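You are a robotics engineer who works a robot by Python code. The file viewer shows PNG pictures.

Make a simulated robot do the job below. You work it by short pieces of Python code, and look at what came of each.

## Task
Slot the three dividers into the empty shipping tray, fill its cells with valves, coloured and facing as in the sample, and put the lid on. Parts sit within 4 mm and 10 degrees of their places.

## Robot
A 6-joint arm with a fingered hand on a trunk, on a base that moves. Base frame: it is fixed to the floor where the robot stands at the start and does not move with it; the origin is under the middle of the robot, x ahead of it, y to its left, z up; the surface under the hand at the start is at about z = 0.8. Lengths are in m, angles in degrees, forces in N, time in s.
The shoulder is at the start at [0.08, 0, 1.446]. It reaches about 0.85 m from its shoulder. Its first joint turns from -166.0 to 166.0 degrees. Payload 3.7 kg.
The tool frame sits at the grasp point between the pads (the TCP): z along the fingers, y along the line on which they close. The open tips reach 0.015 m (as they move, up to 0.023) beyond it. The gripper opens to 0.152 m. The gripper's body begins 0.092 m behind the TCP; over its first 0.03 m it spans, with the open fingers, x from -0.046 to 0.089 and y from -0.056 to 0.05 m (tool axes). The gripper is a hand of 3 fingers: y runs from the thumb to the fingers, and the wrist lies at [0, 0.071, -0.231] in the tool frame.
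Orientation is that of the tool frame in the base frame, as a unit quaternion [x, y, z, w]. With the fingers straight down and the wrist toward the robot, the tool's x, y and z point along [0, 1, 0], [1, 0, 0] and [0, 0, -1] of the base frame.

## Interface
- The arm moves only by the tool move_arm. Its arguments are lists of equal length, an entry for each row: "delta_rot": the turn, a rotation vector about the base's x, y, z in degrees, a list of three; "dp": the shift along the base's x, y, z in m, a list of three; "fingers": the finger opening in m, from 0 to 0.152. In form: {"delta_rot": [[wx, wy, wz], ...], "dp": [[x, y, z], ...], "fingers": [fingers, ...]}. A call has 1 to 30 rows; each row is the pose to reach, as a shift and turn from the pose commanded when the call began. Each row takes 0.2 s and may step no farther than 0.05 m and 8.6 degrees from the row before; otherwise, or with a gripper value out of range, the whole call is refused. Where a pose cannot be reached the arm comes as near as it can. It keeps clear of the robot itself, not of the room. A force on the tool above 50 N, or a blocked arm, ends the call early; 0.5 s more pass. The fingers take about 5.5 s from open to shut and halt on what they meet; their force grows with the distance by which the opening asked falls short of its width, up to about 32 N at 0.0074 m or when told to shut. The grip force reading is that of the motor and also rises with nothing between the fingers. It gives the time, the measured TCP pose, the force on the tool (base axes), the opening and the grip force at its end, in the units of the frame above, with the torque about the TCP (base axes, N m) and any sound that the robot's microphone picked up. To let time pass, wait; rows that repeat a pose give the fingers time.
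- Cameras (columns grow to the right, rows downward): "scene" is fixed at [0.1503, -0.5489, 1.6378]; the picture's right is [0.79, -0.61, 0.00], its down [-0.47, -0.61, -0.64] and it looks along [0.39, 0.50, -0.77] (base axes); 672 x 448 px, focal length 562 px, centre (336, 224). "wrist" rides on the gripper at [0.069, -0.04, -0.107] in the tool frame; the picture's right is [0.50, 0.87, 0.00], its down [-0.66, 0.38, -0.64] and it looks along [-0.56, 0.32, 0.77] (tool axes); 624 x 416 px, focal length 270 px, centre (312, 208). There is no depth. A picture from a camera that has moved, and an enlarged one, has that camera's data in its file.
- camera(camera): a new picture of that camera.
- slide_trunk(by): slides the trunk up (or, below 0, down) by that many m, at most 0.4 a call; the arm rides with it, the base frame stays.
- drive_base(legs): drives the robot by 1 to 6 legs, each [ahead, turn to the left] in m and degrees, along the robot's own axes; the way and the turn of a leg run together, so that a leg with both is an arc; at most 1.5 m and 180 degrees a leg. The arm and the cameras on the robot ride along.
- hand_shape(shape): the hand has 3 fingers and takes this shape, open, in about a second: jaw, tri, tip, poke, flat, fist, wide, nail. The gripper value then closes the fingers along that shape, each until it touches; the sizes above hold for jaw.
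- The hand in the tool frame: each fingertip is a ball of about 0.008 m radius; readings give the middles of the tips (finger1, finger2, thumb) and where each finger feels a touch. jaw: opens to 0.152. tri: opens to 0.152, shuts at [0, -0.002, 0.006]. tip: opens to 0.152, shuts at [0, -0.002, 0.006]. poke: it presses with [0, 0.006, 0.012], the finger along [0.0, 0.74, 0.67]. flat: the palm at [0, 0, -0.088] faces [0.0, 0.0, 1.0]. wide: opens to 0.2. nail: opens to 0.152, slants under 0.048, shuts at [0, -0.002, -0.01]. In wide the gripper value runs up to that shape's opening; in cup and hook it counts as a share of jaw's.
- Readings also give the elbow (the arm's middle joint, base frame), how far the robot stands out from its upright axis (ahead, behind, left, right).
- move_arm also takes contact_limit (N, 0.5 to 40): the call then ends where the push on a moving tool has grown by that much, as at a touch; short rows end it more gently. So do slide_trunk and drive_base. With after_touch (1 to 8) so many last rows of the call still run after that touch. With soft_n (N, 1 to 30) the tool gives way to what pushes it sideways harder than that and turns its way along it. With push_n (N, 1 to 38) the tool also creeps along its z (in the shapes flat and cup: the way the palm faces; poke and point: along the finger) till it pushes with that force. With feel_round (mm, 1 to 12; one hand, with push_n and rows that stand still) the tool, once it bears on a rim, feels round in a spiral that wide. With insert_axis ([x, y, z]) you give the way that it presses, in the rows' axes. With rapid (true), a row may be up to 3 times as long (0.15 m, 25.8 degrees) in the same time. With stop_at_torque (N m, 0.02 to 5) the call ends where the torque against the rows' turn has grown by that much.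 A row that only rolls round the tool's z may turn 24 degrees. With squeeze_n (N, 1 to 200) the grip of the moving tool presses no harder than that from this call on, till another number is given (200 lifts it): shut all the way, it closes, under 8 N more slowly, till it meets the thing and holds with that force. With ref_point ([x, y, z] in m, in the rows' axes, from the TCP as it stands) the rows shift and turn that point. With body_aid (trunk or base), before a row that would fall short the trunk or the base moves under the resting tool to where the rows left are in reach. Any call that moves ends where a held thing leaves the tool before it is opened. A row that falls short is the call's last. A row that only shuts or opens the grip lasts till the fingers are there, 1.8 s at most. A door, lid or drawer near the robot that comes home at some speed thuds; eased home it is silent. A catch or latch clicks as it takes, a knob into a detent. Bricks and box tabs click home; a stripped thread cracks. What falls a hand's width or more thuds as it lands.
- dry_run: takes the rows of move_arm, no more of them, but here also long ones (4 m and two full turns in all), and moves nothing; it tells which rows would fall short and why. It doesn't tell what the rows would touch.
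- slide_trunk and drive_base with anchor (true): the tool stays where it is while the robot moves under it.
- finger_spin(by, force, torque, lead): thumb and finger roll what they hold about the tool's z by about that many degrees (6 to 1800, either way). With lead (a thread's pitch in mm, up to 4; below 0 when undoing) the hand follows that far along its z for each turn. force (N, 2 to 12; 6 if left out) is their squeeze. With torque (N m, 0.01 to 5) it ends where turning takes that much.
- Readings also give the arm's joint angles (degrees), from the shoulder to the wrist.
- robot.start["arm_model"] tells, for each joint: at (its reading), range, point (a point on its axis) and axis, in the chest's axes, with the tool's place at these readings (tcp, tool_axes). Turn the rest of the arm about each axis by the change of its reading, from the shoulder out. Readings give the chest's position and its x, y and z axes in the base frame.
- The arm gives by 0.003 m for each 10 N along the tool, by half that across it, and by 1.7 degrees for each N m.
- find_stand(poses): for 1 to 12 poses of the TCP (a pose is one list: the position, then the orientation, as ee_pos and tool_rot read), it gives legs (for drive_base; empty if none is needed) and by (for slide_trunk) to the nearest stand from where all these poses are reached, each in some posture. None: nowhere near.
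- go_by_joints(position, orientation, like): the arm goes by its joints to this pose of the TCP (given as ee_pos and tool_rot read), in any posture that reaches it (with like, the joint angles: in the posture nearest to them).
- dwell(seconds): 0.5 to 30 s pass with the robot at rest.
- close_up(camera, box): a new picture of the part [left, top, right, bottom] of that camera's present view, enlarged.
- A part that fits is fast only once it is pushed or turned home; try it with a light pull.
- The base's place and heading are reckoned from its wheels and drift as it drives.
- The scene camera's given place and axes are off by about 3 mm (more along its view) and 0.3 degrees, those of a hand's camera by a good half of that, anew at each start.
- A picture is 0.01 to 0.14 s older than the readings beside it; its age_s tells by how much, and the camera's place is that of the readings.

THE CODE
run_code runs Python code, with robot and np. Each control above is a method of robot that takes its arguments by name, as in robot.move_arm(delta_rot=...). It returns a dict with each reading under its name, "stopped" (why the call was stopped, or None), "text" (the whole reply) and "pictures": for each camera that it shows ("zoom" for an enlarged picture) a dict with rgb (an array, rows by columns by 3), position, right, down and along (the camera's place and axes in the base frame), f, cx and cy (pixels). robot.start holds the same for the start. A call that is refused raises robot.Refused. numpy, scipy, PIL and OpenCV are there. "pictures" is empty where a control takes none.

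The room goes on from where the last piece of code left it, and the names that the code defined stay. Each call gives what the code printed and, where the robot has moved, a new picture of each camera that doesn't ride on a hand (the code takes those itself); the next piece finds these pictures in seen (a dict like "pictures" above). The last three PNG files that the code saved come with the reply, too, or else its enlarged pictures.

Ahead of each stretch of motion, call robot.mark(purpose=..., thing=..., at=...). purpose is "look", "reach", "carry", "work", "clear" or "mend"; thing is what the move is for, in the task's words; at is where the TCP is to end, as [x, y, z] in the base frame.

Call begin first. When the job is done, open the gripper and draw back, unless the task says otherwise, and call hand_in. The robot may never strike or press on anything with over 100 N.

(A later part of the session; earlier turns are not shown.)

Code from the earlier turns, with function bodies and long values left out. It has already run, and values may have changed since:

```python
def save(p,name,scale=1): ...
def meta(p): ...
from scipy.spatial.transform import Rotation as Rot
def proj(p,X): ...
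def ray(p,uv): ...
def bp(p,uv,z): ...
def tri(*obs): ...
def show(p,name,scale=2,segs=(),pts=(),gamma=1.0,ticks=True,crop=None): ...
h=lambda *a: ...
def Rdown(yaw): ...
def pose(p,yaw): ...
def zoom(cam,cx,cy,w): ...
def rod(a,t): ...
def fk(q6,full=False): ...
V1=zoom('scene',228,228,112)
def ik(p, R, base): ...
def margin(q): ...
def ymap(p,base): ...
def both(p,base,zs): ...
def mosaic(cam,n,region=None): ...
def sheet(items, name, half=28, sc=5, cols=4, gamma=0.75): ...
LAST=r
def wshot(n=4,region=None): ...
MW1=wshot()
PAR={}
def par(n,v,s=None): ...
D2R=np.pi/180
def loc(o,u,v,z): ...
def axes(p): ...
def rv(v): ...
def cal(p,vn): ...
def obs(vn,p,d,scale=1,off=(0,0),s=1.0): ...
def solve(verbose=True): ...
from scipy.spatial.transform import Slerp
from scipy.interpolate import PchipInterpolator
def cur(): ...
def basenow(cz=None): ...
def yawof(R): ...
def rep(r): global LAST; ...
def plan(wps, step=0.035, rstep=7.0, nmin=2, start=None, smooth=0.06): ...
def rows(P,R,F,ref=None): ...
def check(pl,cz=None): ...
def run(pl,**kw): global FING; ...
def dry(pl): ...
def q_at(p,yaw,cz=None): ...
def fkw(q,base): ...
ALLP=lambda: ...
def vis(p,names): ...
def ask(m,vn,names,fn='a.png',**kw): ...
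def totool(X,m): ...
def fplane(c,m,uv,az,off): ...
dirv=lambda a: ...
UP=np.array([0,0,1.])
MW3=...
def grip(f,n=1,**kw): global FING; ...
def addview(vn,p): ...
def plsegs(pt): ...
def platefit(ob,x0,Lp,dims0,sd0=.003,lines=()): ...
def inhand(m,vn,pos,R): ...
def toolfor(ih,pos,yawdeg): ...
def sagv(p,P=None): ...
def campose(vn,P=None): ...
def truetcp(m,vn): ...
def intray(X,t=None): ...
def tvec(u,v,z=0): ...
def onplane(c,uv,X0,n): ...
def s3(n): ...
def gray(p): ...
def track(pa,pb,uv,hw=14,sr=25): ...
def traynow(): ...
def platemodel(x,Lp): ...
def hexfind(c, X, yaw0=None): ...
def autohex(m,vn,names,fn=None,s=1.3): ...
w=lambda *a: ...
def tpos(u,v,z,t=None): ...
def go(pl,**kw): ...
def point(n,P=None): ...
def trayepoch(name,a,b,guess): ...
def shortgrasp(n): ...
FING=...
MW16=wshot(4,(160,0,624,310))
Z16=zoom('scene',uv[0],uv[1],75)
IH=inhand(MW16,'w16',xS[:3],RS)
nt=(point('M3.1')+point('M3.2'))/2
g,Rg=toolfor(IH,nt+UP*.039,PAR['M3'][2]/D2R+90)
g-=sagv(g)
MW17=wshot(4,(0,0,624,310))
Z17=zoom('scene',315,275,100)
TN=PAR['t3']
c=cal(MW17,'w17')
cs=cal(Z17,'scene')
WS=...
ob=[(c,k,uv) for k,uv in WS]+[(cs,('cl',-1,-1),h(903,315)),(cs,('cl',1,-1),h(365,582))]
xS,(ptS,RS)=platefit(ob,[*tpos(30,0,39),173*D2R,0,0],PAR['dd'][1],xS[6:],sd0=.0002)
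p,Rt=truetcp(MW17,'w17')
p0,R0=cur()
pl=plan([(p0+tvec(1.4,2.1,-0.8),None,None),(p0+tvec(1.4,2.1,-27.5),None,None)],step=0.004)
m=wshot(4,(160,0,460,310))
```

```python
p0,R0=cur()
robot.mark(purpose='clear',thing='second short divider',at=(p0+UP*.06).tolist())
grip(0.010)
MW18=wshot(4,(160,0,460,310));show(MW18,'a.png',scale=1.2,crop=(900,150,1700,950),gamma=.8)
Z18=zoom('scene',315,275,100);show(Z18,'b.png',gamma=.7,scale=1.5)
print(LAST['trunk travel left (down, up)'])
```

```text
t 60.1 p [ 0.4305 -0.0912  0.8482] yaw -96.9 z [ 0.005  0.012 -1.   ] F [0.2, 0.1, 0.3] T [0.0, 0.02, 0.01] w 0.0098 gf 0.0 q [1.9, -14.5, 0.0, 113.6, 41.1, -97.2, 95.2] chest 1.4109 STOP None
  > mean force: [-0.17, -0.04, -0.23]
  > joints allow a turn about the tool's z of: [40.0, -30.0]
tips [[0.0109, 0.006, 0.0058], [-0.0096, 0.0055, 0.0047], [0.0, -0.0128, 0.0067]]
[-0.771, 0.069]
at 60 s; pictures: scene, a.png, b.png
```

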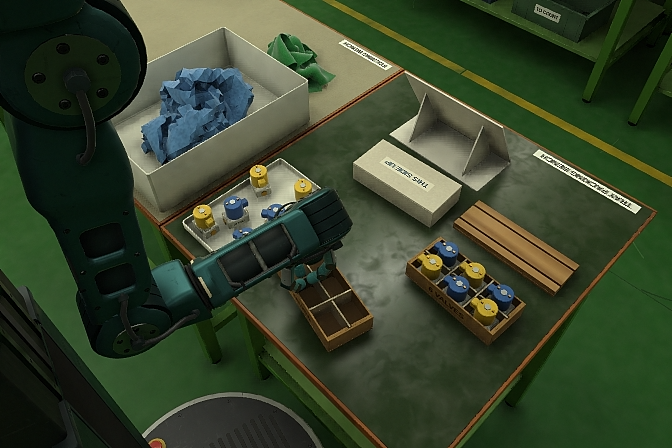

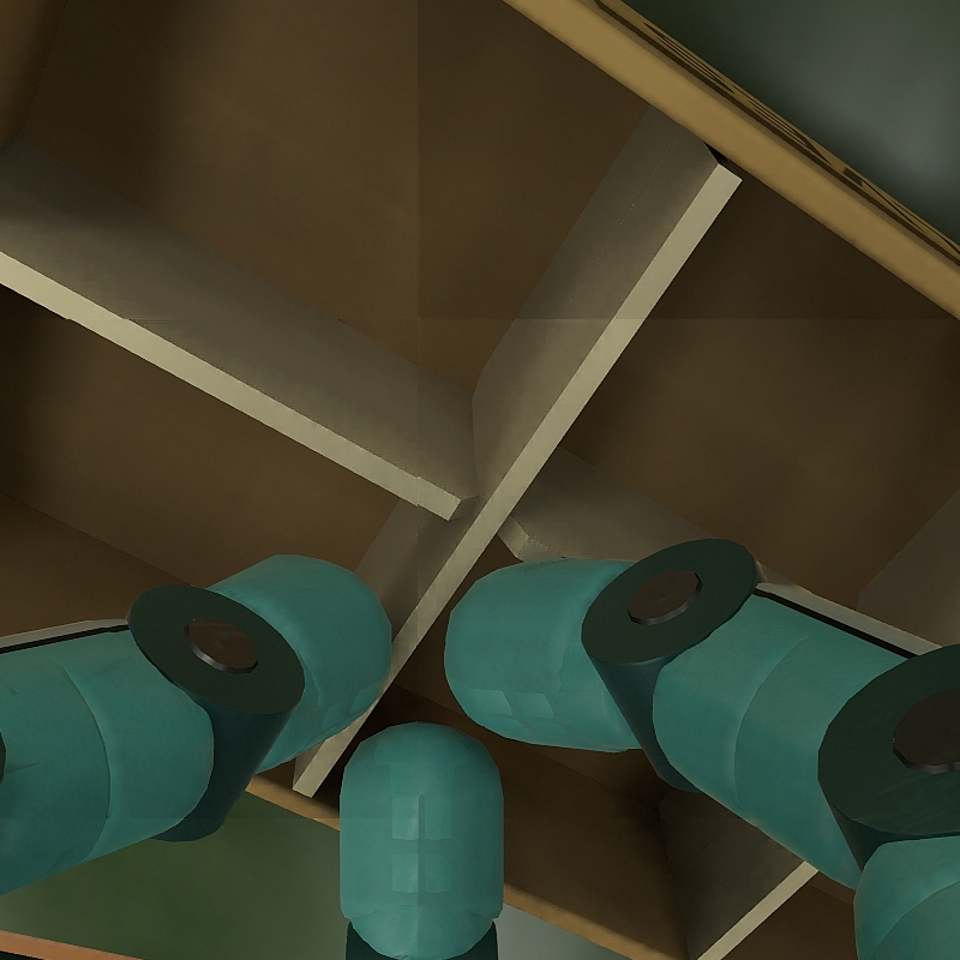

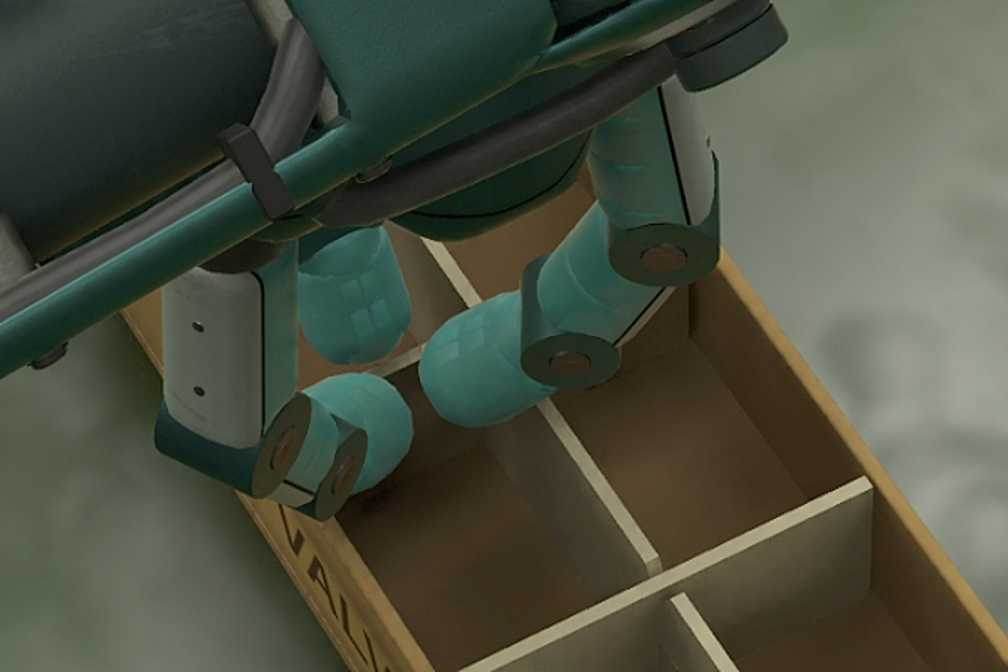

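```python
for i in range(6):print('sample',i,intray(point('h.%d'%i),PAR['s']))
c=cal(MW18,'w18');cs=cal(Z18,'scene');w12=lambda *a:np.array(a)/1.2+(900,150)
for off in (.007,.008,.009):
    print(off,'f1 w',fplane(c,MW18,w12(664,595),30,off),fplane(c,MW18,w12(950,725),30,off),'s',fplane(cs,MW18,np.array((571,363))/1.5,30,off),fplane(cs,MW18,np.array((665,259))/1.5,30,off),'f2 s',fplane(cs,MW18,np.array((338,490))/1.5,150,off),'th',fplane(c,MW18,w12(224,641),-90,off))
    c3=cal(MW3,'w3');w8=lambda *a:np.array(a)/.8+400
    print('   r27 f1',fplane(c3,MW3,w8(944,151),30,off),fplane(c3,MW3,w8(1150,253),30,off),'th',fplane(c3,MW3,w8(459,191),-90,off),fplane(c3,MW3,w8(195,250),-90,off))
def valvesegs(o,zb,VD):
    S=[];L=lambda u,v,z:loc(o,u/1000,v/1000,zb+z/1000)
    for z in (VD['top'],VD['bh']):
        P=[L(VD['r']*np.cos(a),VD['r']*np.sin(a),z) for a in np.linspace(0,2*np.pi,33)];S+=[(P[i],P[i+1]) for i in range(32)]
    def box(u0,u1,v,z0,z1,col):
        Q=[(u0,-v),(u1,-v),(u1,v),(u0,v)]
        for i in range(4):
            for z in (z0,z1):S.append((L(*Q[i],z),L(*Q[(i+1)%4],z),col))
            S.append((L(*Q[i],z0),L(*Q[i],z1),col))
    box(-VD['bl'],VD['bl'],VD['bw'],0,VD['bh'],(0,255,255));box(15,VD['cl'],VD['cw'],VD['c0'],VD['c1'],(255,0,255));return S
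VD=dict(r=16.5,top=52.5,bh=20,bl=22,bw=16,cl=27,cw=6.5,c0=38,c1=49)
ZB=PAR['z0'][0]+.003
show(cal(V1,'scene'),'a.png',segs=sum([valvesegs(PAR[n],ZB,VD) for n in('Y1','B1','B2','B3')],[]))
show(cal(MW1,'w1'),'b.png',scale=2,crop=(850,100,1500,750),gamma=.7,segs=sum([valvesegs([*PAR[n],PAR['s'][2]],ZB,VD) for n in('h.0','h.1')],[]))
```

```text
sample 0 [ 57.89 -20.84  19.97]
sample 1 [57.87 20.72 19.97]
sample 2 [ -1.59 -20.71  19.97]
sample 3 [-1.58 20.62 19.97]
sample 4 [-61.1  -20.87  19.97]
sample 5 [-61.12  20.66  19.97]
0.007 f1 w [32.1 -8.5] [ 48.  -39.2] s [32.4 -2.8] [ 48.3 -33.1] f2 s [25.2  6.4] th [22. -8.]
   r27 f1 [44.4 -5.8] [ 56.9 -38.3] th [36.1 -8.8] [ 56.9 -37.8]
0.008 f1 w [ 32.3 -10.1] [ 47.9 -40.4] s [32.4 -4.3] [ 48.3 -34.5] f2 s [26.6  3.8] th [22.3 -9.6]
   r27 f1 [44.4 -7.4] [ 56.7 -39.4] th [ 36.1 -10.3] [ 56.7 -38.9]
0.009 f1 w [ 32.5 -11.7] [ 47.8 -41.5] s [32.4 -5.8] [ 48.3 -36. ] f2 s [28.   1.1] th [ 22.5 -11.2]
   r27 f1 [44.3 -9. ] [ 56.4 -40.5] th [ 36.2 -11.9] [ 56.4 -40. ]
at 60 s; pictures: a.png, b.png
```

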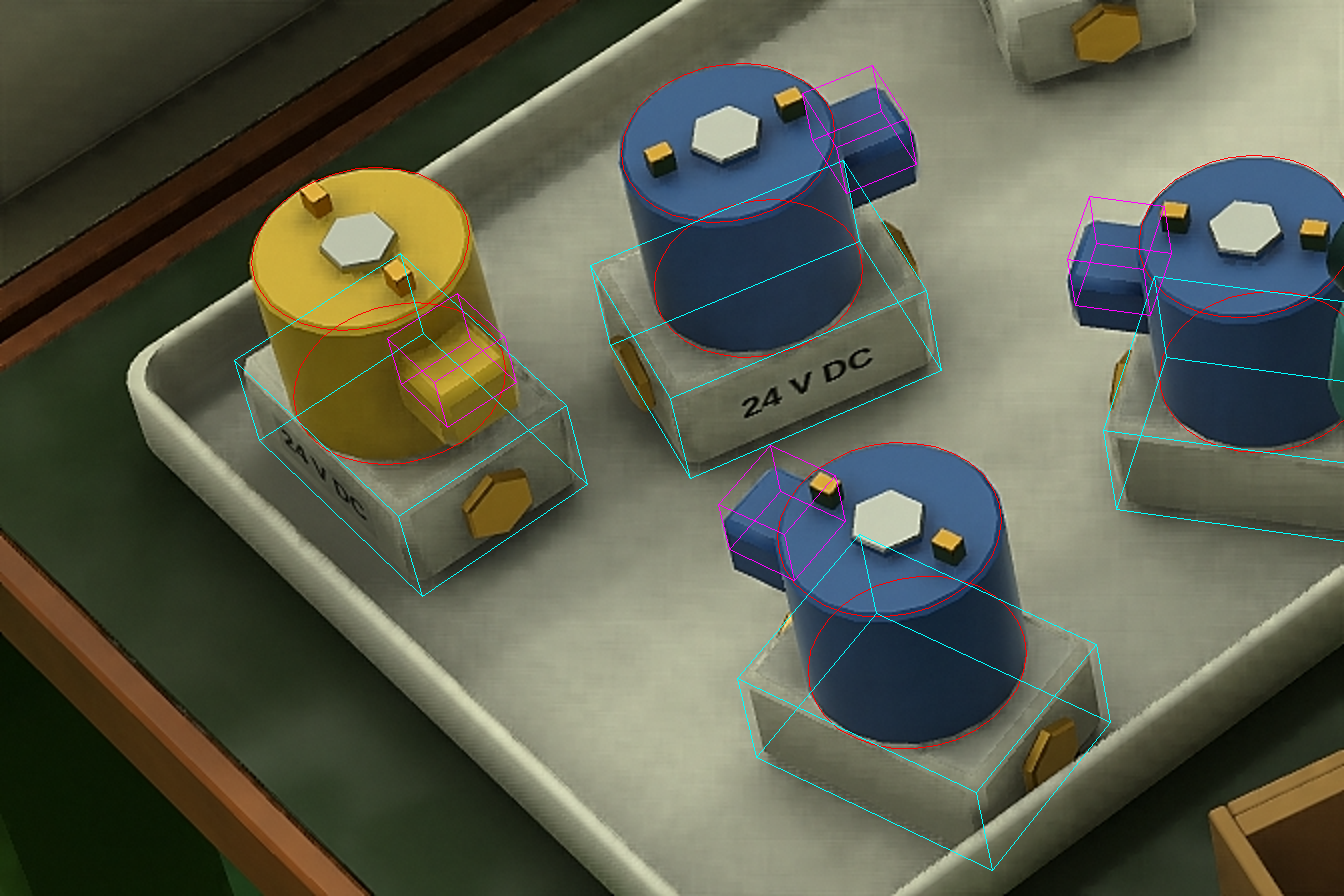

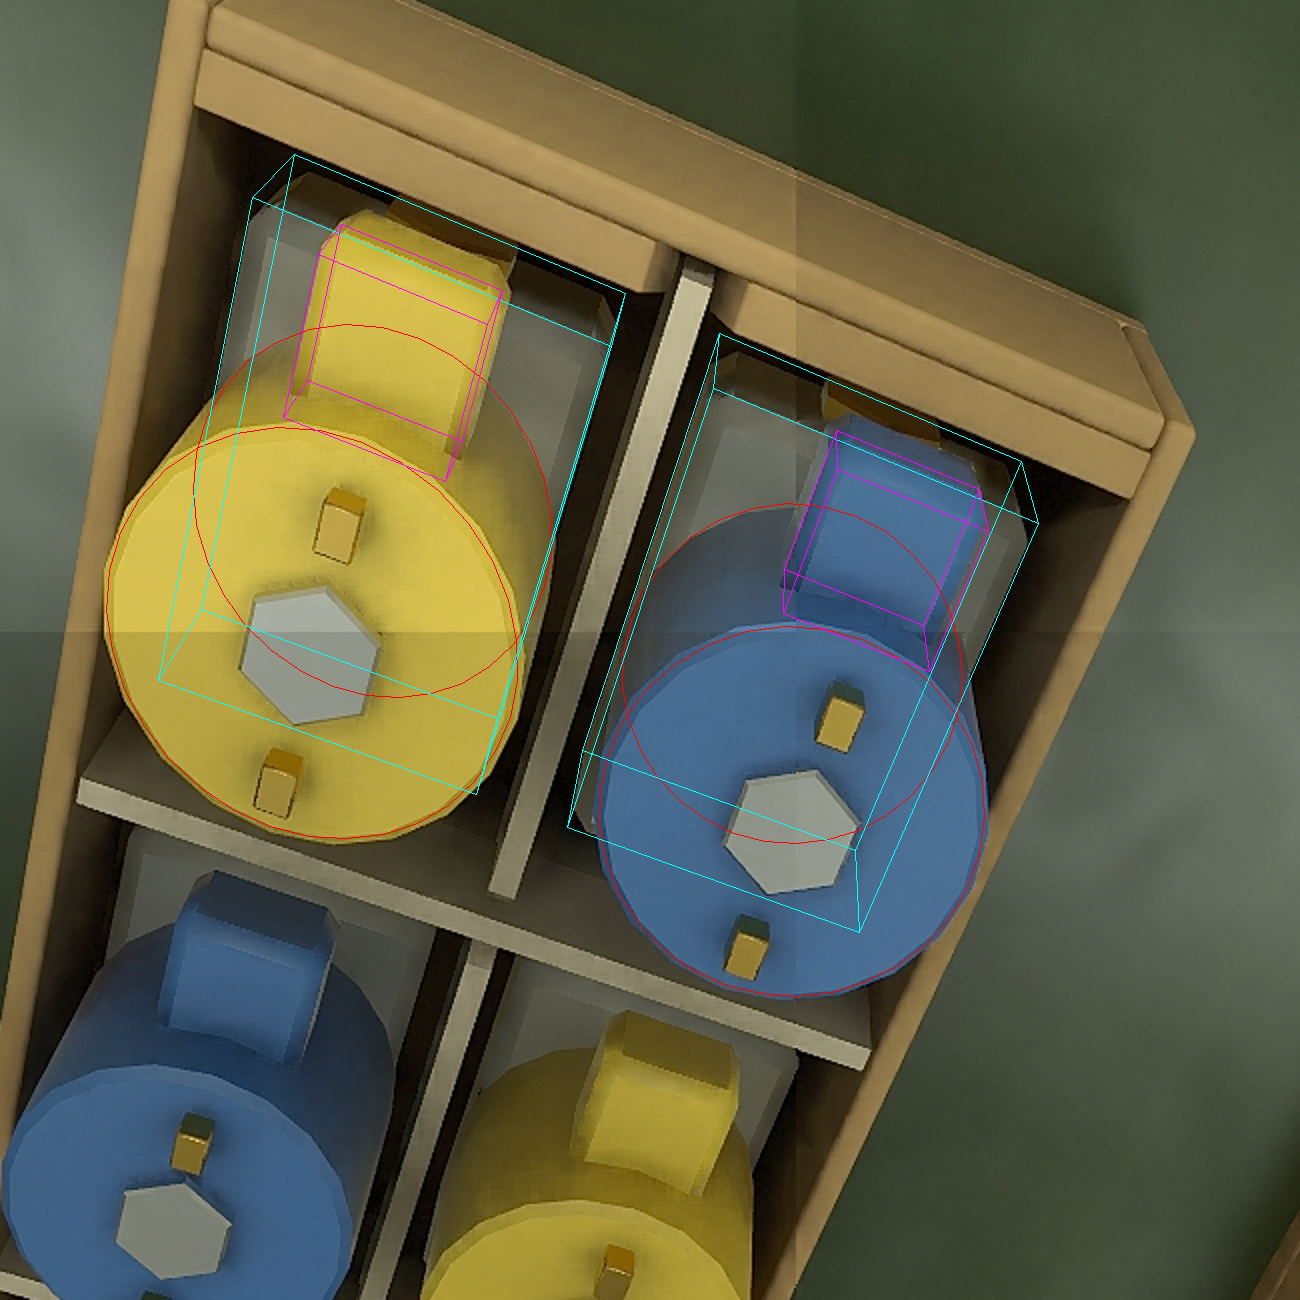

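```python
VD=dict(r=17,top=52.5,bh=20,bl=21,bw=16,cl=27.5,cw=7,c0=32.5,c1=44.5)
def sdbox(P,c,hs):
    q=np.abs(P-c)-hs;return np.linalg.norm(np.maximum(q,0),axis=1)+np.minimum(q.max(1),0)
def sdcyl(P,r,z0,z1):
    q=np.stack([np.hypot(P[:,0],P[:,1])-r,np.abs(P[:,2]-(z0+z1)/2)-(z1-z0)/2],1);return np.linalg.norm(np.maximum(q,0),axis=1)+np.minimum(q.max(1),0)
sdplug=lambda P:sdbox(P,[21,0,-14],[6.5,7,6])
def sdvalve(P): # mm, z=0 at the coil top, x toward the plug
    return np.min([sdcyl(P,17,-52,0),sdcyl(P,5.5,0,2),sdplug(P),sdbox(P,[11,0,2],[2,1.3,2]),sdbox(P,[-11,0,2],[2,1.3,2])],0)
def handpts(yaw,rt,depth):
    P=[];Rr=[]
    for az,th in((yaw+60,0),(yaw-60,0),(yaw+180,1)):
        e=dirv(az);n=dirv(az+90);a=e*rt-UP*depth;b=e*(rt+(10 if th else 18.5))+UP*((17 if th else 13)-depth);c_=e*(41+.6*rt)+UP*(45-depth)
        for s in np.linspace(0,1,8):P+=[a+(b-a)*s*.8,b+(c_-b)*s];Rr+=[8,7.5]
        for s in(-8,8):
            for t in np.arange(0,360,30):P.append(b+n*s+7*(e*np.cos(t*D2R)+UP*np.sin(t*D2R)));Rr.append(0)
    return np.array(P),np.array(Rr)
def clear(yaw,rt,depth,nb,fn=sdvalve): # nb: dx,dy (mm), plug heading
    P,Rr=handpts(yaw,rt,depth);return float((fn((P-[nb[0],nb[1],0])@rv([0,0,nb[2]*D2R]))-Rr).min())
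for depth in (4.5,6):
  for base_ in (0,120,-120):
    print('depth',depth,'yaw-plug',base_)
    for dl in (-20,-15,-10,0,10,15,20):
        y=base_+dl
        print('  %4d own %.1f'%(dl,clear(y,23.5,depth,(0,0,0),sdplug)),{k:round(clear(y,27,depth,(*v,0)),1) for k,v in dict(left=(0,41.5),right=(0,-41.5),front=(59.5,0),back=(-59.5,0),fl=(59.5,41.5),fr=(59.5,-41.5),bl=(-59.5,41.5),br=(-59.5,-41.5)).items()})
```

```text
depth 4.5 yaw-plug 0
   -20 own 0.8 {'left': 6.8, 'right': -11.0, 'front': 13.3, 'back': -0.2, 'fl': 6.0, 'fr': 26.6, 'bl': 15.1, 'br': 29.7}
   -15 own 2.2 {'left': 4.3, 'right': -9.6, 'front': 17.2, 'back': -1.1, 'fl': 6.1, 'fr': 22.4, 'bl': 16.0, 'br': 31.6}
   -10 own 3.5 {'left': 1.7, 'right': -8.8, 'front': 20.7, 'back': -1.6, 'fl': 6.7, 'fr': 18.3, 'bl': 17.5, 'br': 28.3}
     0 own 6.1 {'left': -4.1, 'right': -4.1, 'front': 26.5, 'back': -1.9, 'fl': 11.0, 'fr': 11.0, 'bl': 22.2, 'br': 22.2}
    10 own 3.5 {'left': -8.8, 'right': 1.7, 'front': 20.7, 'back': -1.6, 'fl': 18.3, 'fr': 6.7, 'bl': 28.3, 'br': 17.5}
    15 own 2.2 {'left': -9.6, 'right': 4.3, 'front': 17.2, 'back': -1.1, 'fl': 22.4, 'fr': 6.1, 'bl': 31.6, 'br': 16.0}
    20 own 0.8 {'left': -11.0, 'right': 6.8, 'front': 13.3, 'back': -0.2, 'fl': 26.6, 'fr': 6.0, 'bl': 29.7, 'br': 15.1}
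depth 4.5 yaw-plug 120
   -20 own 0.8 {'left': 6.8, 'right': -10.4, 'front': 13.3, 'back': -0.6, 'fl': 6.0, 'fr': 28.4, 'bl': 6.6, 'br': 29.7}
   -15 own 2.2 {'left': 4.3, 'right': -8.9, 'front': 17.2, 'back': -1.7, 'fl': 6.1, 'fr': 25.3, 'bl': 8.3, 'br': 30.5}
   -10 own 3.5 {'left': 1.7, 'right': -7.8, 'front': 20.7, 'back': -2.0, 'fl': 6.7, 'fr': 22.3, 'bl': 10.9, 'br': 26.4}
     0 own 6.1 {'left': -4.1, 'right': -3.3, 'front': 26.5, 'back': -2.9, 'fl': 11.0, 'fr': 17.6, 'bl': 18.1, 'br': 18.1}
    10 own 3.5 {'left': -8.8, 'right': 1.8, 'front': 21.2, 'back': -2.0, 'fl': 18.3, 'fr': 15.1, 'bl': 26.4, 'br': 10.9}
    15 own 2.2 {'left': -9.6, 'right': 4.3, 'front': 18.3, 'back': -1.7, 'fl': 22.4, 'fr': 14.8, 'bl': 30.5, 'br': 8.3}
    20 own 0.8 {'left': -11.0, 'right': 6.8, 'front': 15.1, 'back': -0.6, 'fl': 26.6, 'fr': 14.7, 'bl': 29.7, 'br': 6.6}
depth 4.5 yaw-plug -120
   -20 own 0.8 {'left': 6.8, 'right': -11.0, 'front': 15.1, 'back': -0.6, 'fl': 14.7, 'fr': 26.6, 'bl': 6.6, 'br': 29.7}
   -15 own 2.2 {'left': 4.3, 'right': -9.6, 'front': 18.3, 'back': -1.7, 'fl': 14.8, 'fr': 22.4, 'bl': 8.3, 'br': 30.5}
   -10 own 3.5 {'left': 1.8, 'right': -8.8, 'front': 21.2, 'back': -2.0, 'fl': 15.1, 'fr': 18.3, 'bl': 10.9, 'br': 26.4}
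     0 own 6.1 {'left': -3.3, 'right': -4.1, 'front': 26.5, 'back': -2.9, 'fl': 17.6, 'fr': 11.0, 'bl': 18.1, 'br': 18.1}
    10 own 3.5 {'left': -7.8, 'right': 1.7, 'front': 20.7, 'back': -2.0, 'fl': 22.3, 'fr': 6.7, 'bl': 26.4, 'br': 10.9}
    15 own 2.2 {'left': -8.9, 'right': 4.3, 'front': 17.2, 'back': -1.7, 'fl': 25.3, 'fr': 6.1, 'bl': 30.5, 'br': 8.3}
    20 own 0.8 {'left': -10.4, 'right': 6.8, 'front': 13.3, 'back': -0.6, 'fl': 28.4, 'fr': 6.0, 'bl': 29.7, 'br': 6.6}
depth 6 yaw-plug 0
   -20 own 0.3 {'left': 6.1, 'right': -11.2, 'front': 13.2, 'back': -0.7, 'fl': 5.1, 'fr': 26.5, 'bl': 14.2, 'br': 29.6}
   -15 own 1.8 {'left': 4.3, 'right': -11.0, 'front': 17.1, 'back': -1.8, 'fl': 4.9, 'fr': 22.2, 'bl': 15.2, 'br': 31.3}
   -10 own 3.2 {'left': 1.7, 'right': -9.5, 'front': 20.6, 'back': -2.2, 'fl': 5.7, 'fr': 17.9, 'bl': 16.8, 'br': 28.0}
     0 own 5.8 {'left': -4.2, 'right': -4.2, 'front': 26.5, 'back': -2.6, 'fl': 10.4, 'fr': 10.4, 'bl': 21.7, 'br': 21.7}
    10 own 3.2 {'left': -9.5, 'right': 1.7, 'front': 20.6, 'back': -2.2, 'fl': 17.9, 'fr': 5.7, 'bl': 28.0, 'br': 16.8}
    15 own 1.8 {'left': -11.0, 'right': 4.3, 'front': 17.1, 'back': -1.8, 'fl': 22.2, 'fr': 4.9, 'bl': 31.3, 'br': 15.2}
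    20 own 0.3 {'left': -11.2, 'right': 6.1, 'front': 13.2, 'back': -0.7, 'fl': 26.5, 'fr': 5.1, 'bl': 29.6, 'br': 14.2}
depth 6 yaw-plug 120
   -20 own 0.3 {'left': 6.1, 'right': -10.4, 'front': 13.2, 'back': -1.5, 'fl': 5.1, 'fr': 28.1, 'bl': 5.6, 'br': 29.6}
   -15 own 1.8 {'left': 4.3, 'right': -9.8, 'front': 17.1, 'back': -2.8, 'fl': 4.9, 'fr': 24.8, 'bl': 7.4, 'br': 30.5}
   -10 own 3.2 {'left': 1.7, 'right': -8.2, 'front': 20.6, 'back': -3.2, 'fl': 5.7, 'fr': 21.8, 'bl': 10.3, 'br': 26.3}
     0 own 5.8 {'left': -4.2, 'right': -3.5, 'front': 26.5, 'back': -4.3, 'fl': 10.4, 'fr': 16.9, 'bl': 17.8, 'br': 17.8}
    10 own 3.2 {'left': -9.5, 'right': 1.7, 'front': 21.0, 'back': -3.2, 'fl': 17.9, 'fr': 14.2, 'bl': 26.3, 'br': 10.3}
    15 own 1.8 {'left': -11.0, 'right': 4.3, 'front': 17.8, 'back': -2.8, 'fl': 22.2, 'fr': 13.9, 'bl': 30.5, 'br': 7.4}
    20 own 0.3 {'left': -11.2, 'right': 6.8, 'front': 14.5, 'back': -1.5, 'fl': 26.5, 'fr': 14.2, 'bl': 29.6, 'br': 5.6}
depth 6 yaw-plug -120
   -20 own 0.3 {'left': 6.8, 'right': -11.2, 'front': 14.5, 'back': -1.5, 'fl': 14.2, 'fr': 26.5, 'bl': 5.6, 'br': 29.6}
   -15 own 1.8 {'left': 4.3, 'right': -11.0, 'front': 17.8, 'back': -2.8, 'fl': 13.9, 'fr': 22.2, 'bl': 7.4, 'br': 30.5}
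   -10 own 3.2 {'left': 1.7, 'right': -9.5, 'front': 21.0, 'back': -3.2, 'fl': 14.2, 'fr': 17.9, 'bl': 10.3, 'br': 26.3}
     0 own 5.8 {'left': -3.5, 'right': -4.2, 'front': 26.5, 'back': -4.3, 'fl': 16.9, 'fr': 10.4, 'bl': 17.8, 'br': 17.8}
    10 own 3.2 {'left': -8.2, 'right': 1.7, 'front': 20.6, 'back': -3.2, 'fl': 21.8, 'fr': 5.7, 'bl': 26.3, 'br': 10.3}
    15 own 1.8 {'left': -9.8, 'right': 4.3, 'front': 17.1, 'back': -2.8, 'fl': 24.8, 'fr': 4.9, 'bl': 30.5, 'br': 7.4}
    20 own 0.3 {'left': -10.4, 'right': 6.1, 'front': 13.2, 'back': -1.5, 'fl': 28.1, 'fr': 5.1, 'bl': 29.6, 'br': 5.6}
at 60 s; pictures: none, as the robot has not moved
```

```python
import itertools,functools
VN=['Y1','Y2','Y3','B1','B2','B3'];CU={1:57.7,0:-1.8,-1:-61.3};COL={(1,-1):'Y',(0,-1):'B',(-1,-1):'Y',(1,1):'B',(0,1):'Y',(-1,1):'B'}
CZ=1.477;ta=TN[2]/D2R
def feas(xy,yaw,zs=(0.855,0.90)):
    ms=[];
    for z in zs:
        s=ik([xy[0],xy[1],z],Rdown(yaw).as_matrix(),basenow(CZ))
        if not s or s[0][2]<24:return -99,None
        ms.append(margin(s[0]));q=s[0]
    b=basenow();sh=np.array(b[:2])+.08*dirv(b[2])[:2];az=np.degrees(np.arctan2(xy[1]-sh[1],xy[0]-sh[0]))
    return min(ms),az+(yaw-az+180)%360-180
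OPT={}
for v in VN:
    for cell in COL:
        if COL[cell]!=v[0]:continue
        xy=tpos(CU[cell[0]],20.75*cell[1],0)[:2]
        for k in (0,120,-120):
            for dl in (-13,-7,0,7,13):
                m1,y1=feas(PAR[v][:2],PAR[v][2]/D2R+k+dl,(0.855,0.885));m2,y2=feas(xy,ta+k+dl)
                if min(m1,m2)<2:continue
                blk={o for o in VN if o!=v and clear(y1,30,5.5,(*(PAR[o][:2]-PAR[v][:2])*1000,PAR[o][2]/D2R))<2.5}
                OPT.setdefault((v,cell),[]).append((k,dl,round(y1),round(y2),round(min(m1,m2)),frozenset(blk)))
@functools.lru_cache(None)
def best(left,n0,n1,y):
    if not left:return min(abs(y-130),abs(y+110)),()
    res=(1e9,())
    for row,n,other in((-1,n0,n1),(1,n1,n0)):
        if n==3:continue
        cell=(1-n,row)
        for v in left:
            for k,dl,y1,y2,m,blk in OPT.get((v,cell),[]):
                if blk&left or (other>n and dl!=-13*row):continue
                c_,seq=best(left-{v},n0+(row==-1),n1+(row==1),y2)
                c_+=max(abs(y1-y),50)+max(abs(y2-y1),50)+abs(dl)*1.5+max(0,7-m)*10
                if c_<res[0]:res=(c_,((v,cell,k,dl,y1,y2,m),)+seq)
    return res
c_,SEQ=best(frozenset(VN),0,0,-97);print(c_)
for s in SEQ:print(s)
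for k,v in OPT.items():print(k,[(a[0],a[1],a[2],a[3],a[4],set(a[5]) or '') for a in v])
```

```text
1000000000.0
('Y1', (1, -1)) [(0, 13, -71, 96, 2, {'B1'})]
('Y1', (-1, -1)) [(0, -13, -97, 70, 4, {'B1'}), (0, -7, -91, 76, 7, {'B1'}), (0, 0, -84, 83, 11, {'B1'}), (0, 7, -77, 90, 16, {'B1'}), (0, 13, -71, 96, 20, {'B1'})]
('Y1', (0, 1)) [(0, 0, -84, 83, 5, {'B1'}), (0, 7, -77, 90, 9, {'B1'}), (0, 13, -71, 96, 12, {'B1'})]
('Y2', (1, -1)) [(0, 13, -92, 96, 2, '')]
('Y2', (-1, -1)) [(0, -13, -118, 70, 4, ''), (0, -7, -112, 76, 7, ''), (0, 0, -105, 83, 11, ''), (0, 7, -98, 90, 16, ''), (0, 13, -92, 96, 20, '')]
('Y2', (0, 1)) [(0, 0, -105, 83, 5, ''), (0, 7, -98, 90, 9, ''), (0, 13, -92, 96, 12, '')]
('Y3', (1, -1)) [(0, 13, 74, 96, 2, ''), (120, -13, 168, 190, 7, ''), (120, 7, 188, -150, 12, ''), (120, 13, 194, -144, 18, '')]
('Y3', (-1, -1)) [(0, 7, 68, 90, 3, ''), (0, 13, 74, 96, 4, ''), (120, -13, 168, -170, 29, ''), (120, -7, 174, -164, 30, ''), (120, 0, 181, -157, 30, ''), (120, 7, 188, -150, 26, ''), (120, 13, 194, -144, 18, '')]
('Y3', (0, 1)) [(0, 7, 68, 90, 3, ''), (0, 13, 74, 96, 4, ''), (120, -13, 168, -170, 5, ''), (120, -7, 174, -164, 15, ''), (120, 0, 181, -157, 25, ''), (120, 7, 188, -150, 26, ''), (120, 13, 194, -144, 18, '')]
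('B1', (0, -1)) [(120, 7, 119, -150, 5, {'Y1'}), (120, 13, 125, -144, 8, {'Y1'})]
('B1', (1, 1)) [(120, 7, 119, -150, 5, {'Y1'}), (120, 13, 125, -144, 8, {'Y1'})]
('B1', (-1, 1)) [(0, -13, -21, 70, 5, {'Y1'}), (0, -7, -15, 76, 3, {'Y1'}), (120, 7, 119, -150, 5, {'Y1'}), (120, 13, 125, -144, 8, {'Y1'})]
('B2', (0, -1)) [(0, 7, 120, 90, 5, ''), (0, 13, 126, 96, 8, ''), (120, 0, -127, -157, 10, ''), (120, 7, -120, -150, 21, ''), (120, 13, -114, -144, 30, '')]
('B2', (1, 1)) [(0, 7, 120, 90, 2, ''), (0, 13, 126, 96, 6, ''), (120, 0, -127, -157, 6, ''), (120, 7, -120, -150, 16, ''), (120, 13, -114, -144, 25, '')]
('B2', (-1, 1)) [(0, 7, 120, 90, 5, ''), (0, 13, 126, 96, 8, ''), (120, 0, -127, -157, 10, ''), (120, 7, -120, -150, 21, ''), (120, 13, -114, -144, 30, '')]
('B3', (0, -1)) [(0, 0, 132, 83, 2, ''), (0, 7, 139, 90, 6, ''), (0, 13, 145, 96, 10, ''), (120, -13, -121, -170, 4, ''), (120, -7, -115, -164, 14, ''), (120, 0, -108, -157, 26, ''), (120, 7, -101, -150, 30, ''), (120, 13, -95, -144, 30, '')]
('B3', (1, 1)) [(0, 7, 139, 90, 2, ''), (0, 13, 145, 96, 6, ''), (120, 0, -108, -157, 6, ''), (120, 7, -101, -150, 16, ''), (120, 13, -95, -144, 25, '')]
('B3', (-1, 1)) [(0, -13, 119, 70, 5, ''), (0, -7, 125, 76, 8, ''), (0, 0, 132, 83, 12, ''), (0, 7, 139, 90, 17, ''), (0, 13, 145, 96, 21, ''), (120, -13, -121, -170, 26, ''), (120, -7, -115, -164, 34, ''), (120, 0, -108, -157, 35, ''), (120, 7, -101, -150, 36, ''), (120, 13, -95, -144, 36, '')]
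at 60 s; pictures: none, as the robot has not moved
```

```python
def pickclear(v,yaw,rt,depth,left):
    return min([clear(yaw,rt,depth,(*(PAR[o][:2]-PAR[v][:2])*1000,PAR[o][2]/D2R)) for o in left if o!=v]+[99])
for v in('Y1','B1'):
    for k in (0,120,-120):
        print(v,k,[(dl,round(pickclear(v,PAR[v][2]/D2R+k+dl,28,5,VN),1),round(feas(PAR[v][:2],PAR[v][2]/D2R+k+dl,(0.855,0.875))[0])) for dl in(-18,-15,-13,-7,0,7,13,15,18)])
for cell in COL:
    xy=tpos(CU[cell[0]],20.75*cell[1],0)[:2]
    for k in (0,120,-120):print(cell,k,[(dl,round(feas(xy,ta+k+dl,(.855,.897))[0])) for dl in(-18,-15,-13,-7,0,7,13,15,18)])
```

```text
Y1 0 [(-18, 1.4, 21), (-15, 1.0, 25), (-13, 0.4, 28), (-7, -2.2, 36), (0, -3.9, 44), (7, -5.3, 46), (13, -4.1, 42), (15, -3.8, 41), (18, -3.3, 39)]
Y1 120 [(-18, 1.4, -5), (-15, 1.0, -6), (-13, 0.4, -6), (-7, -2.2, -8), (0, -3.9, -9), (7, -5.3, -10), (13, -4.1, -11), (15, -3.8, -11), (18, -3.3, -11)]
Y1 -120 [(-18, 6.8, 10), (-15, 5.7, 12), (-13, 4.9, 13), (-7, 2.9, 16), (0, 1.3, 20), (7, 0.8, 24), (13, 1.1, 28), (15, 1.3, 29), (18, 1.9, 31)]
B1 0 [(-18, 1.7, 10), (-15, 1.2, 9), (-13, 1.0, 8), (-7, 0.8, 5), (0, 1.5, 2), (7, 3.2, 0), (13, 5.4, -2), (15, 6.2, -3), (18, 7.1, -4)]
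B1 120 [(-18, -3.5, -3), (-15, -4.0, -2), (-13, -4.2, -1), (-7, -4.5, 1), (0, -3.7, 4), (7, -1.8, 7), (13, 0.7, 10), (15, 1.0, 11), (18, 2.1, 12)]
B1 -120 [(-18, -3.5, 17), (-15, -4.0, 13), (-13, -4.2, 10), (-7, -4.5, 0), (0, -3.7, -5), (7, -1.8, 6), (13, 0.7, 16), (15, 1.0, 19), (18, 2.1, 23)]
(1, -1) 0 [(-18, -12), (-15, -10), (-13, -10), (-7, -7), (0, -4), (7, -1), (13, 3), (15, 4), (18, 5)]
(1, -1) 120 [(-18, 15), (-15, 10), (-13, 7), (-7, -4), (0, 0), (7, 12), (13, 22), (15, 25), (18, 29)]
(1, -1) -120 [(-18, 0), (-15, -1), (-13, -2), (-7, -5), (0, -8), (7, -11), (13, -13), (15, -14), (18, -15)]
(0, -1) 0 [(-18, -6), (-15, -5), (-13, -4), (-7, -1), (0, 3), (7, 7), (13, 10), (15, 11), (18, 13)]
(0, -1) 120 [(-18, -6), (-15, 0), (-13, 4), (-7, 14), (0, 26), (7, 30), (13, 31), (15, 31), (18, 31)]
(0, -1) -120 [(-18, -7), (-15, -8), (-13, -9), (-7, -12), (0, -14), (7, -16), (13, -18), (15, -18), (18, -19)]
(-1, -1) 0 [(-18, 2), (-15, 3), (-13, 4), (-7, 8), (0, 12), (7, 16), (13, 20), (15, 22), (18, 24)]
(-1, -1) 120 [(-18, 23), (-15, 28), (-13, 30), (-7, 30), (0, 31), (7, 32), (13, 32), (15, 33), (18, 33)]
(-1, -1) -120 [(-18, -13), (-15, -14), (-13, -15), (-7, -17), (0, -18), (7, -20), (13, -21), (15, -21), (18, -21)]
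(1, 1) 0 [(-18, -9), (-15, -7), (-13, -7), (-7, -4), (0, -1), (7, 3), (13, 6), (15, 7), (18, 9)]
(1, 1) 120 [(-18, 7), (-15, 3), (-13, -1), (-7, -6), (0, 6), (7, 17), (13, 25), (15, 28), (18, 32)]
(1, 1) -120 [(-18, 0), (-15, -2), (-13, -3), (-7, -5), (0, -8), (7, -11), (13, -13), (15, -14), (18, -14)]
(0, 1) 0 [(-18, -4), (-15, -3), (-13, -2), (-7, 1), (0, 5), (7, 9), (13, 13), (15, 14), (18, 16)]
(0, 1) 120 [(-18, -3), (-15, 2), (-13, 5), (-7, 15), (0, 25), (7, 35), (13, 36), (15, 36), (18, 36)]
(0, 1) -120 [(-18, -7), (-15, -8), (-13, -9), (-7, -11), (0, -13), (7, -16), (13, -17), (15, -17), (18, -18)]
(-1, 1) 0 [(-18, 3), (-15, 4), (-13, 5), (-7, 9), (0, 13), (7, 17), (13, 21), (15, 22), (18, 24)]
(-1, 1) 120 [(-18, 19), (-15, 23), (-13, 26), (-7, 34), (0, 35), (7, 36), (13, 37), (15, 37), (18, 35)]
(-1, 1) -120 [(-18, -12), (-15, -13), (-13, -14), (-7, -15), (0, -17), (7, -19), (13, -19), (15, -20), (18, -20)]
at 60 s; pictures: none, as the robot has not moved
```

```python
ZT=lambda:PAR['z0'][0]+.0556
WORLD={v:PAR[v].copy() for v in VN}
def shoulder():
    b=basenow();return np.array([*(np.array(b[:2])+.08*dirv(b[2])[:2]),b[3]])
def azim(p):
    d=np.asarray(p)[:2]-shoulder()[:2];return np.degrees(np.arctan2(d[1],d[0]))
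def unwrap(p,yaw):a=azim(p);return a+(yaw-a+180)%360-180
def splitR(p,R):
    z=R.apply([0,0,1]);ax=np.cross([0,0,-1],z);n=np.linalg.norm(ax);tl=ax/n*np.arcsin(n) if n>1e-9 else np.zeros(3)
    return unwrap(p,yawof(Rot.from_rotvec(-tl)*R)),tl
def plan2(wps,step=0.028,rstep=6.8,j6=-111,start=None):
    # wps: (pos, Rot | yaw | None, fingers | None); yaw goes the way the wrist can; leans outward where joint 6 needs it
    p0,R0=start or cur();y,t=splitR(p0,R0);K=[[*p0,y,*t,FING]]
    for p,R,f in wps:
        if R is None:pass
        elif isinstance(R,Rot):y,t=splitR(p,R)
        else:y,t=R,np.zeros(3)
        K.append([*p,y,*t,K[-1][7] if f is None else f])
    K=np.array(K);D=np.diff(K,axis=0)
    s=np.r_[0,np.cumsum(np.maximum(np.maximum(np.linalg.norm(D[:,:3],axis=1)/step,np.abs(D[:,3])/rstep),1e-3))]
    u=np.linspace(0,s[-1],160);X=PchipInterpolator(s,K)(u)
    mk=lambda x,tau:Rot.from_rotvec(dirv(azim(x[:3])-90)*tau*D2R)*Rot.from_rotvec(x[4:7])*Rdown(x[3])
    need=np.zeros(len(u));b=basenow()
    for i,x in enumerate(X):
        for tau in range(0,50):
            q=ik(x[:3],mk(x,tau).as_matrix(),b)
            if q and q[0][4]>=j6 and q[0][2]>=24:break
        need[i]=tau
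    tau=need.copy()
    if need.max()>0:
        for _ in range(250):tau[1:-1]=np.maximum((tau[:-2]+tau[1:-1]+tau[2:])/3,need[1:-1])
        tau=np.minimum(tau,np.minimum(u,s[-1]-u)*5.5)
    Rs=Rot.concatenate([mk(x,t) for x,t in zip(X,tau)])
    c=np.r_[0,np.cumsum(np.maximum(np.maximum(np.linalg.norm(np.diff(X[:,:3],axis=0),axis=1)/step,np.degrees((Rs[1:]*Rs[:-1].inv()).magnitude())/(rstep+1)),1e-6))]
    n=max(2,int(np.ceil(c[-1]+2)));w_=np.minimum(1,np.minimum(np.arange(1,n+1),np.arange(n,0,-1))/3.);t=np.minimum(np.cumsum(w_)/w_.sum()*c[-1],c[-1])
    print('lean max',tau.max().round(1))
    return np.stack([np.interp(t,c,X[:,k]) for k in range(3)],1),Slerp(c,Rs)(t),np.interp(t,c,X[:,7])
VP=np.array([[u,v,z] for u in(-23,-10,0,10,23) for v in(-16,0,16) for z in(-52.5,-32)]+[[27.5,v,z] for v in(-7,7) for z in(-20,-8)]+[[17*np.cos(a),17*np.sin(a),z] for a in np.arange(0,6.28,.52) for z in(-32,-16,0)],float)
def toolpts(rt):
    P,Rr=handpts(0,rt,6);return Rdown(0).inv().apply(P/1000),Rr
def sweep(pl,ih=None,skip=(),rt=None):
    P,R,F=pl;p0,R0=cur();t=np.arange(0,len(P)+.01,.34);Pp=np.vstack([p0,P]);S=Slerp(np.arange(len(Pp)),Rot.concatenate([R0,R]));out={}
    for ti in t:
        p=np.array([np.interp(ti,np.arange(len(Pp)),Pp[:,k]) for k in range(3)]);r_=S(ti);f=np.interp(ti,np.arange(len(Pp)),np.r_[FING,F])
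        H,Rr=toolpts(rt or (24 if ih else 8+500*f));sets=[('hand',p+r_.apply(H),Rr)]
        if ih:sets.append(('held',p+r_.apply(ih[0]+ih[1].apply(VP/1000)),0))
        for nm_,X,rr in sets:
            ds={}
            for v,o in WORLD.items():
                if v not in skip:ds[v]=sdvalve((X-[o[0],o[1],ZT()])@rv([0,0,o[2]])*1000)
            ds['tray']=sdbox((X-tpos(0,0,0))@rv([0,0,TN[2]])*1000,[0,0,-19],[95,43.2,19])
            ds['bin']=sdbox((X-[.316,.232,.8])@rv([0,0,6.7*D2R])*1000,[200,170,50],[200,170,53])
            ds['sample']=sdbox((X-[*PAR['s'][:2],.8])@rv([0,0,PAR['s'][2]])*1000,[0,0,30],[95,43,30])
            for k,d in ds.items():
                d=float((d-rr).min())
                if d<out.get((nm_,k),(25,))[0]:out[(nm_,k)]=(round(d,1),round(float(ti),1))
    print('clearances mm (row):',out);return out
def reachplan(v,k,dl,f=0.044,off=np.zeros(3),depth=6.0):
    o=WORLD[v];g=np.array([o[0],o[1],ZT()+(6-depth)/1000])+off;g-=sagv(g);y=unwrap(g,o[2]/D2R+k+dl);return g,y
rep(robot.slide_trunk(by=0.066))
g,y=reachplan('B3',120,7);print(g,y)
pl=plan2([(g+UP*.04,y,0.044),(g,None,None)],step=.022);o=sweep(pl)
if min([v[0] for v in o.values()]+[9])>2:
    robot.mark(purpose='reach',thing='blue valve',at=g.tolist());go(pl);print(LAST['fingertips'])
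    MV=wshot(4,(0,0,624,310));c=cal(MV,'w19');show(c,'a.png',scale=.8,crop=(400,100,2100,1248),gamma=.8,pts=vis(c,[n for n in ALLP() if n[0] in 'YB']))
    dT,TC1,TC2=traynow();show(zoom('scene',322,295,170),'b.png',gamma=.7)
```

```text
t 61.6 p [ 0.4317 -0.0934  0.9147] yaw -96.9 z [ 0.005  0.012 -1.   ] F [-0.5, -0.2, -0.4] T [0.0, 0.03, 0.01] w 0.0091 gf 0.0 q [1.9, -14.5, 0.0, 113.5, 41.1, -97.1, 95.1] chest 1.4763 STOP None
[0.4738 0.0529 0.8535] -100.96261284956233
lean max 0.0
clearances mm (row): {('hand', 'B3'): (4.9, 10.2), ('hand', 'B2'): (4.4, 10.9)}
rows 11 min [-32. -14.  90.  33. -96.  97.] max [ -0.  -3. 114.  41. -65. 123.] maxstep [6. 2. 5. 1. 4. 5.] end [-32.  -3.  90.  35. -65. 118.]
t 64.3 p [0.4749 0.0548 0.8539] yaw -100.7 z [-0.002  0.    -1.   ] F [0.1, -0.7, 0.6] T [0.01, 0.0, 0.0] w 0.0433 gf 0.2 q [-31.6, -2.9, 0.0, 89.7, 34.8, -64.9, 117.7] chest 1.4763 STOP None
  > joints allow a turn about the tool's z of: [30.0, -100.0]
[[0.0259, 0.015, 0.0054], [-0.0258, 0.0159, 0.0053], [0.0004, -0.0304, 0.0066]]
A [ 2.35 -0.38] 0.98; B [ 2.5  -0.34] 0.98; D [ 2.55 -0.44] 0.98; Db [ 2.58 -0.35] 0.95; Cb [ 2.4  -0.38] 0.89; 
tray shift [ 2.47 -0.37] 0.03
at 64 s; pictures: scene, a.png, b.png
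```

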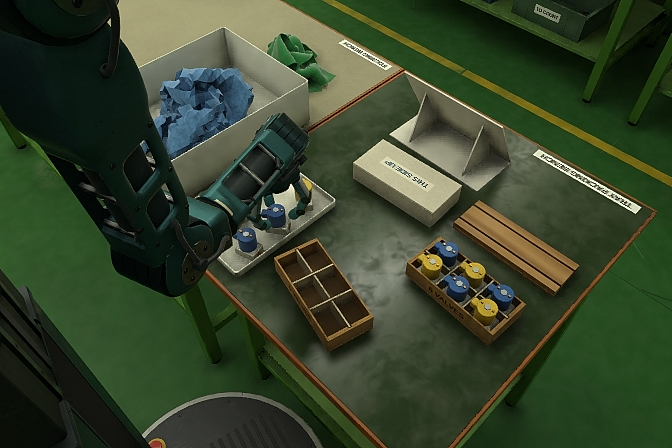

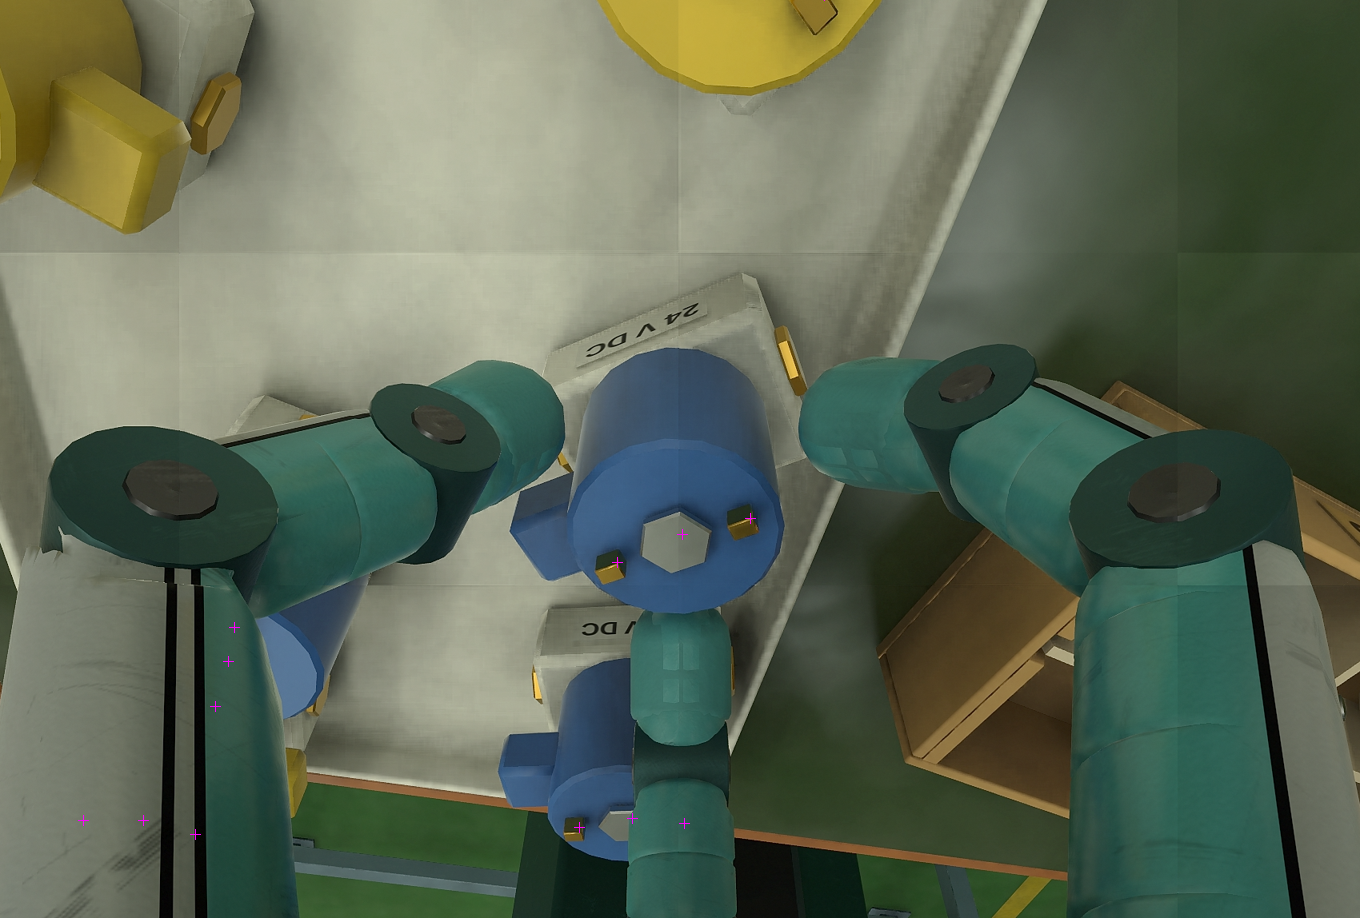

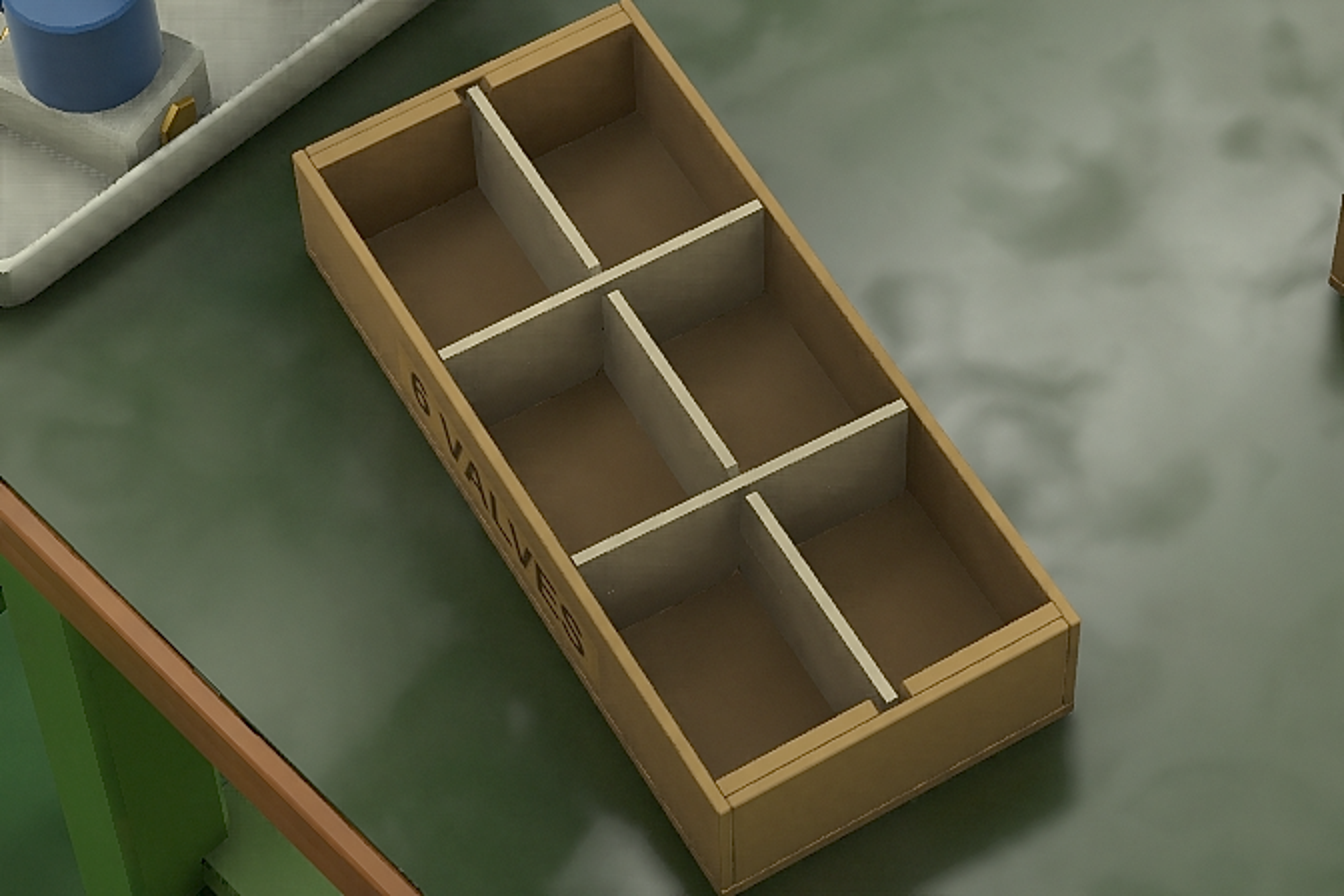

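```python
trayepoch('t4',TC1,TC2,PAR['t']+dT)
obs('w19',MV,{'B3.h':(675,543),'B3.f':(610,575),'B3.r':(744,531),'B2.f':(573,834),'t4.Ab':(877,656),'t4.A':(907,765),'t4.Bb':(1117,380)},.8,(400,100))
solve(['he','sag','z0','vd','t4','B3','v_w19']);TN=PAR['t4']
p,Rt=truetcp(MV,'w19');print('coil top in tool',Rt.inv().apply(np.array([*PAR['B3'][:2],ZT()])-p))
grip(0.0,squeeze_n=12)
m=wshot(4,(160,105,460,310));show(m,'a.png',scale=1.5,crop=(900,400,1650,1000),gamma=.8)
show(zoom('scene',275,210,80),'b.png',scale=1.5)
```

```text
rms 0.64 [('scene', 't.Ag', array([2.3, 0.2])), ('w3', 'L.2', array([3.9, 0.6])), ('w9', 'lid.C', array([-1.,  3.])), ('scene', 't3.Ag', array([ 3.8, -0.4])), ('w17', 't3.Ag', array([-1.2,  2.6])), ('w19', 't4.Ab', array([-0.4, -3.7]))]
he [-0.51  0.14 -2.96 -0.08  0.12 -0.08] +- [0.31 0.8  0.97 0.05 0.06 0.06]
sag [ 0.35  3.46  0.67 -2.12] +- [1.68 2.63 2.16 2.32]
z0 [799.14] +- [1.21]
vd [11.06 57.49 59.43] +- [0.07 0.32 0.3 ]
t4 [ 447.16 -122.73   82.96] +- [0.4  0.41 0.12]
B3 [473.03  53.03 131.9 ] +- [0.45 0.51 0.64]
v_w19 [ 0.65 -0.16 -0.37  0.02 -0.03  0.01] +- [0.4  0.38 0.43 0.08 0.08 0.07]
coil top in tool [-0.0023  0.0017 -0.0007]
t 65.6 p [0.4744 0.0545 0.8537] yaw -100.7 z [ 0.  0. -1.] F [0.3, -0.3, -1.1] T [0.05, 0.03, 0.01] w 0.0286 gf 8.2 q [-31.6, -3.0, 0.0, 89.7, 34.8, -64.9, 117.6] chest 1.4763 STOP None
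  > mean force: [0.07, 0.2, 0.15]
  > touch: [[0.0142, 0.0097, 0.0064], [-0.0155, 0.0085, 0.0061], [0.0, -0.0163, 0.0061]]
  > joints allow a turn about the tool's z of: [30.0, -100.0]
tips [[0.0188, 0.0111, 0.0062], [-0.0196, 0.011, 0.0065], [-0.0004, -0.0219, 0.0066]]
at 66 s; pictures: scene, a.png, b.png
```

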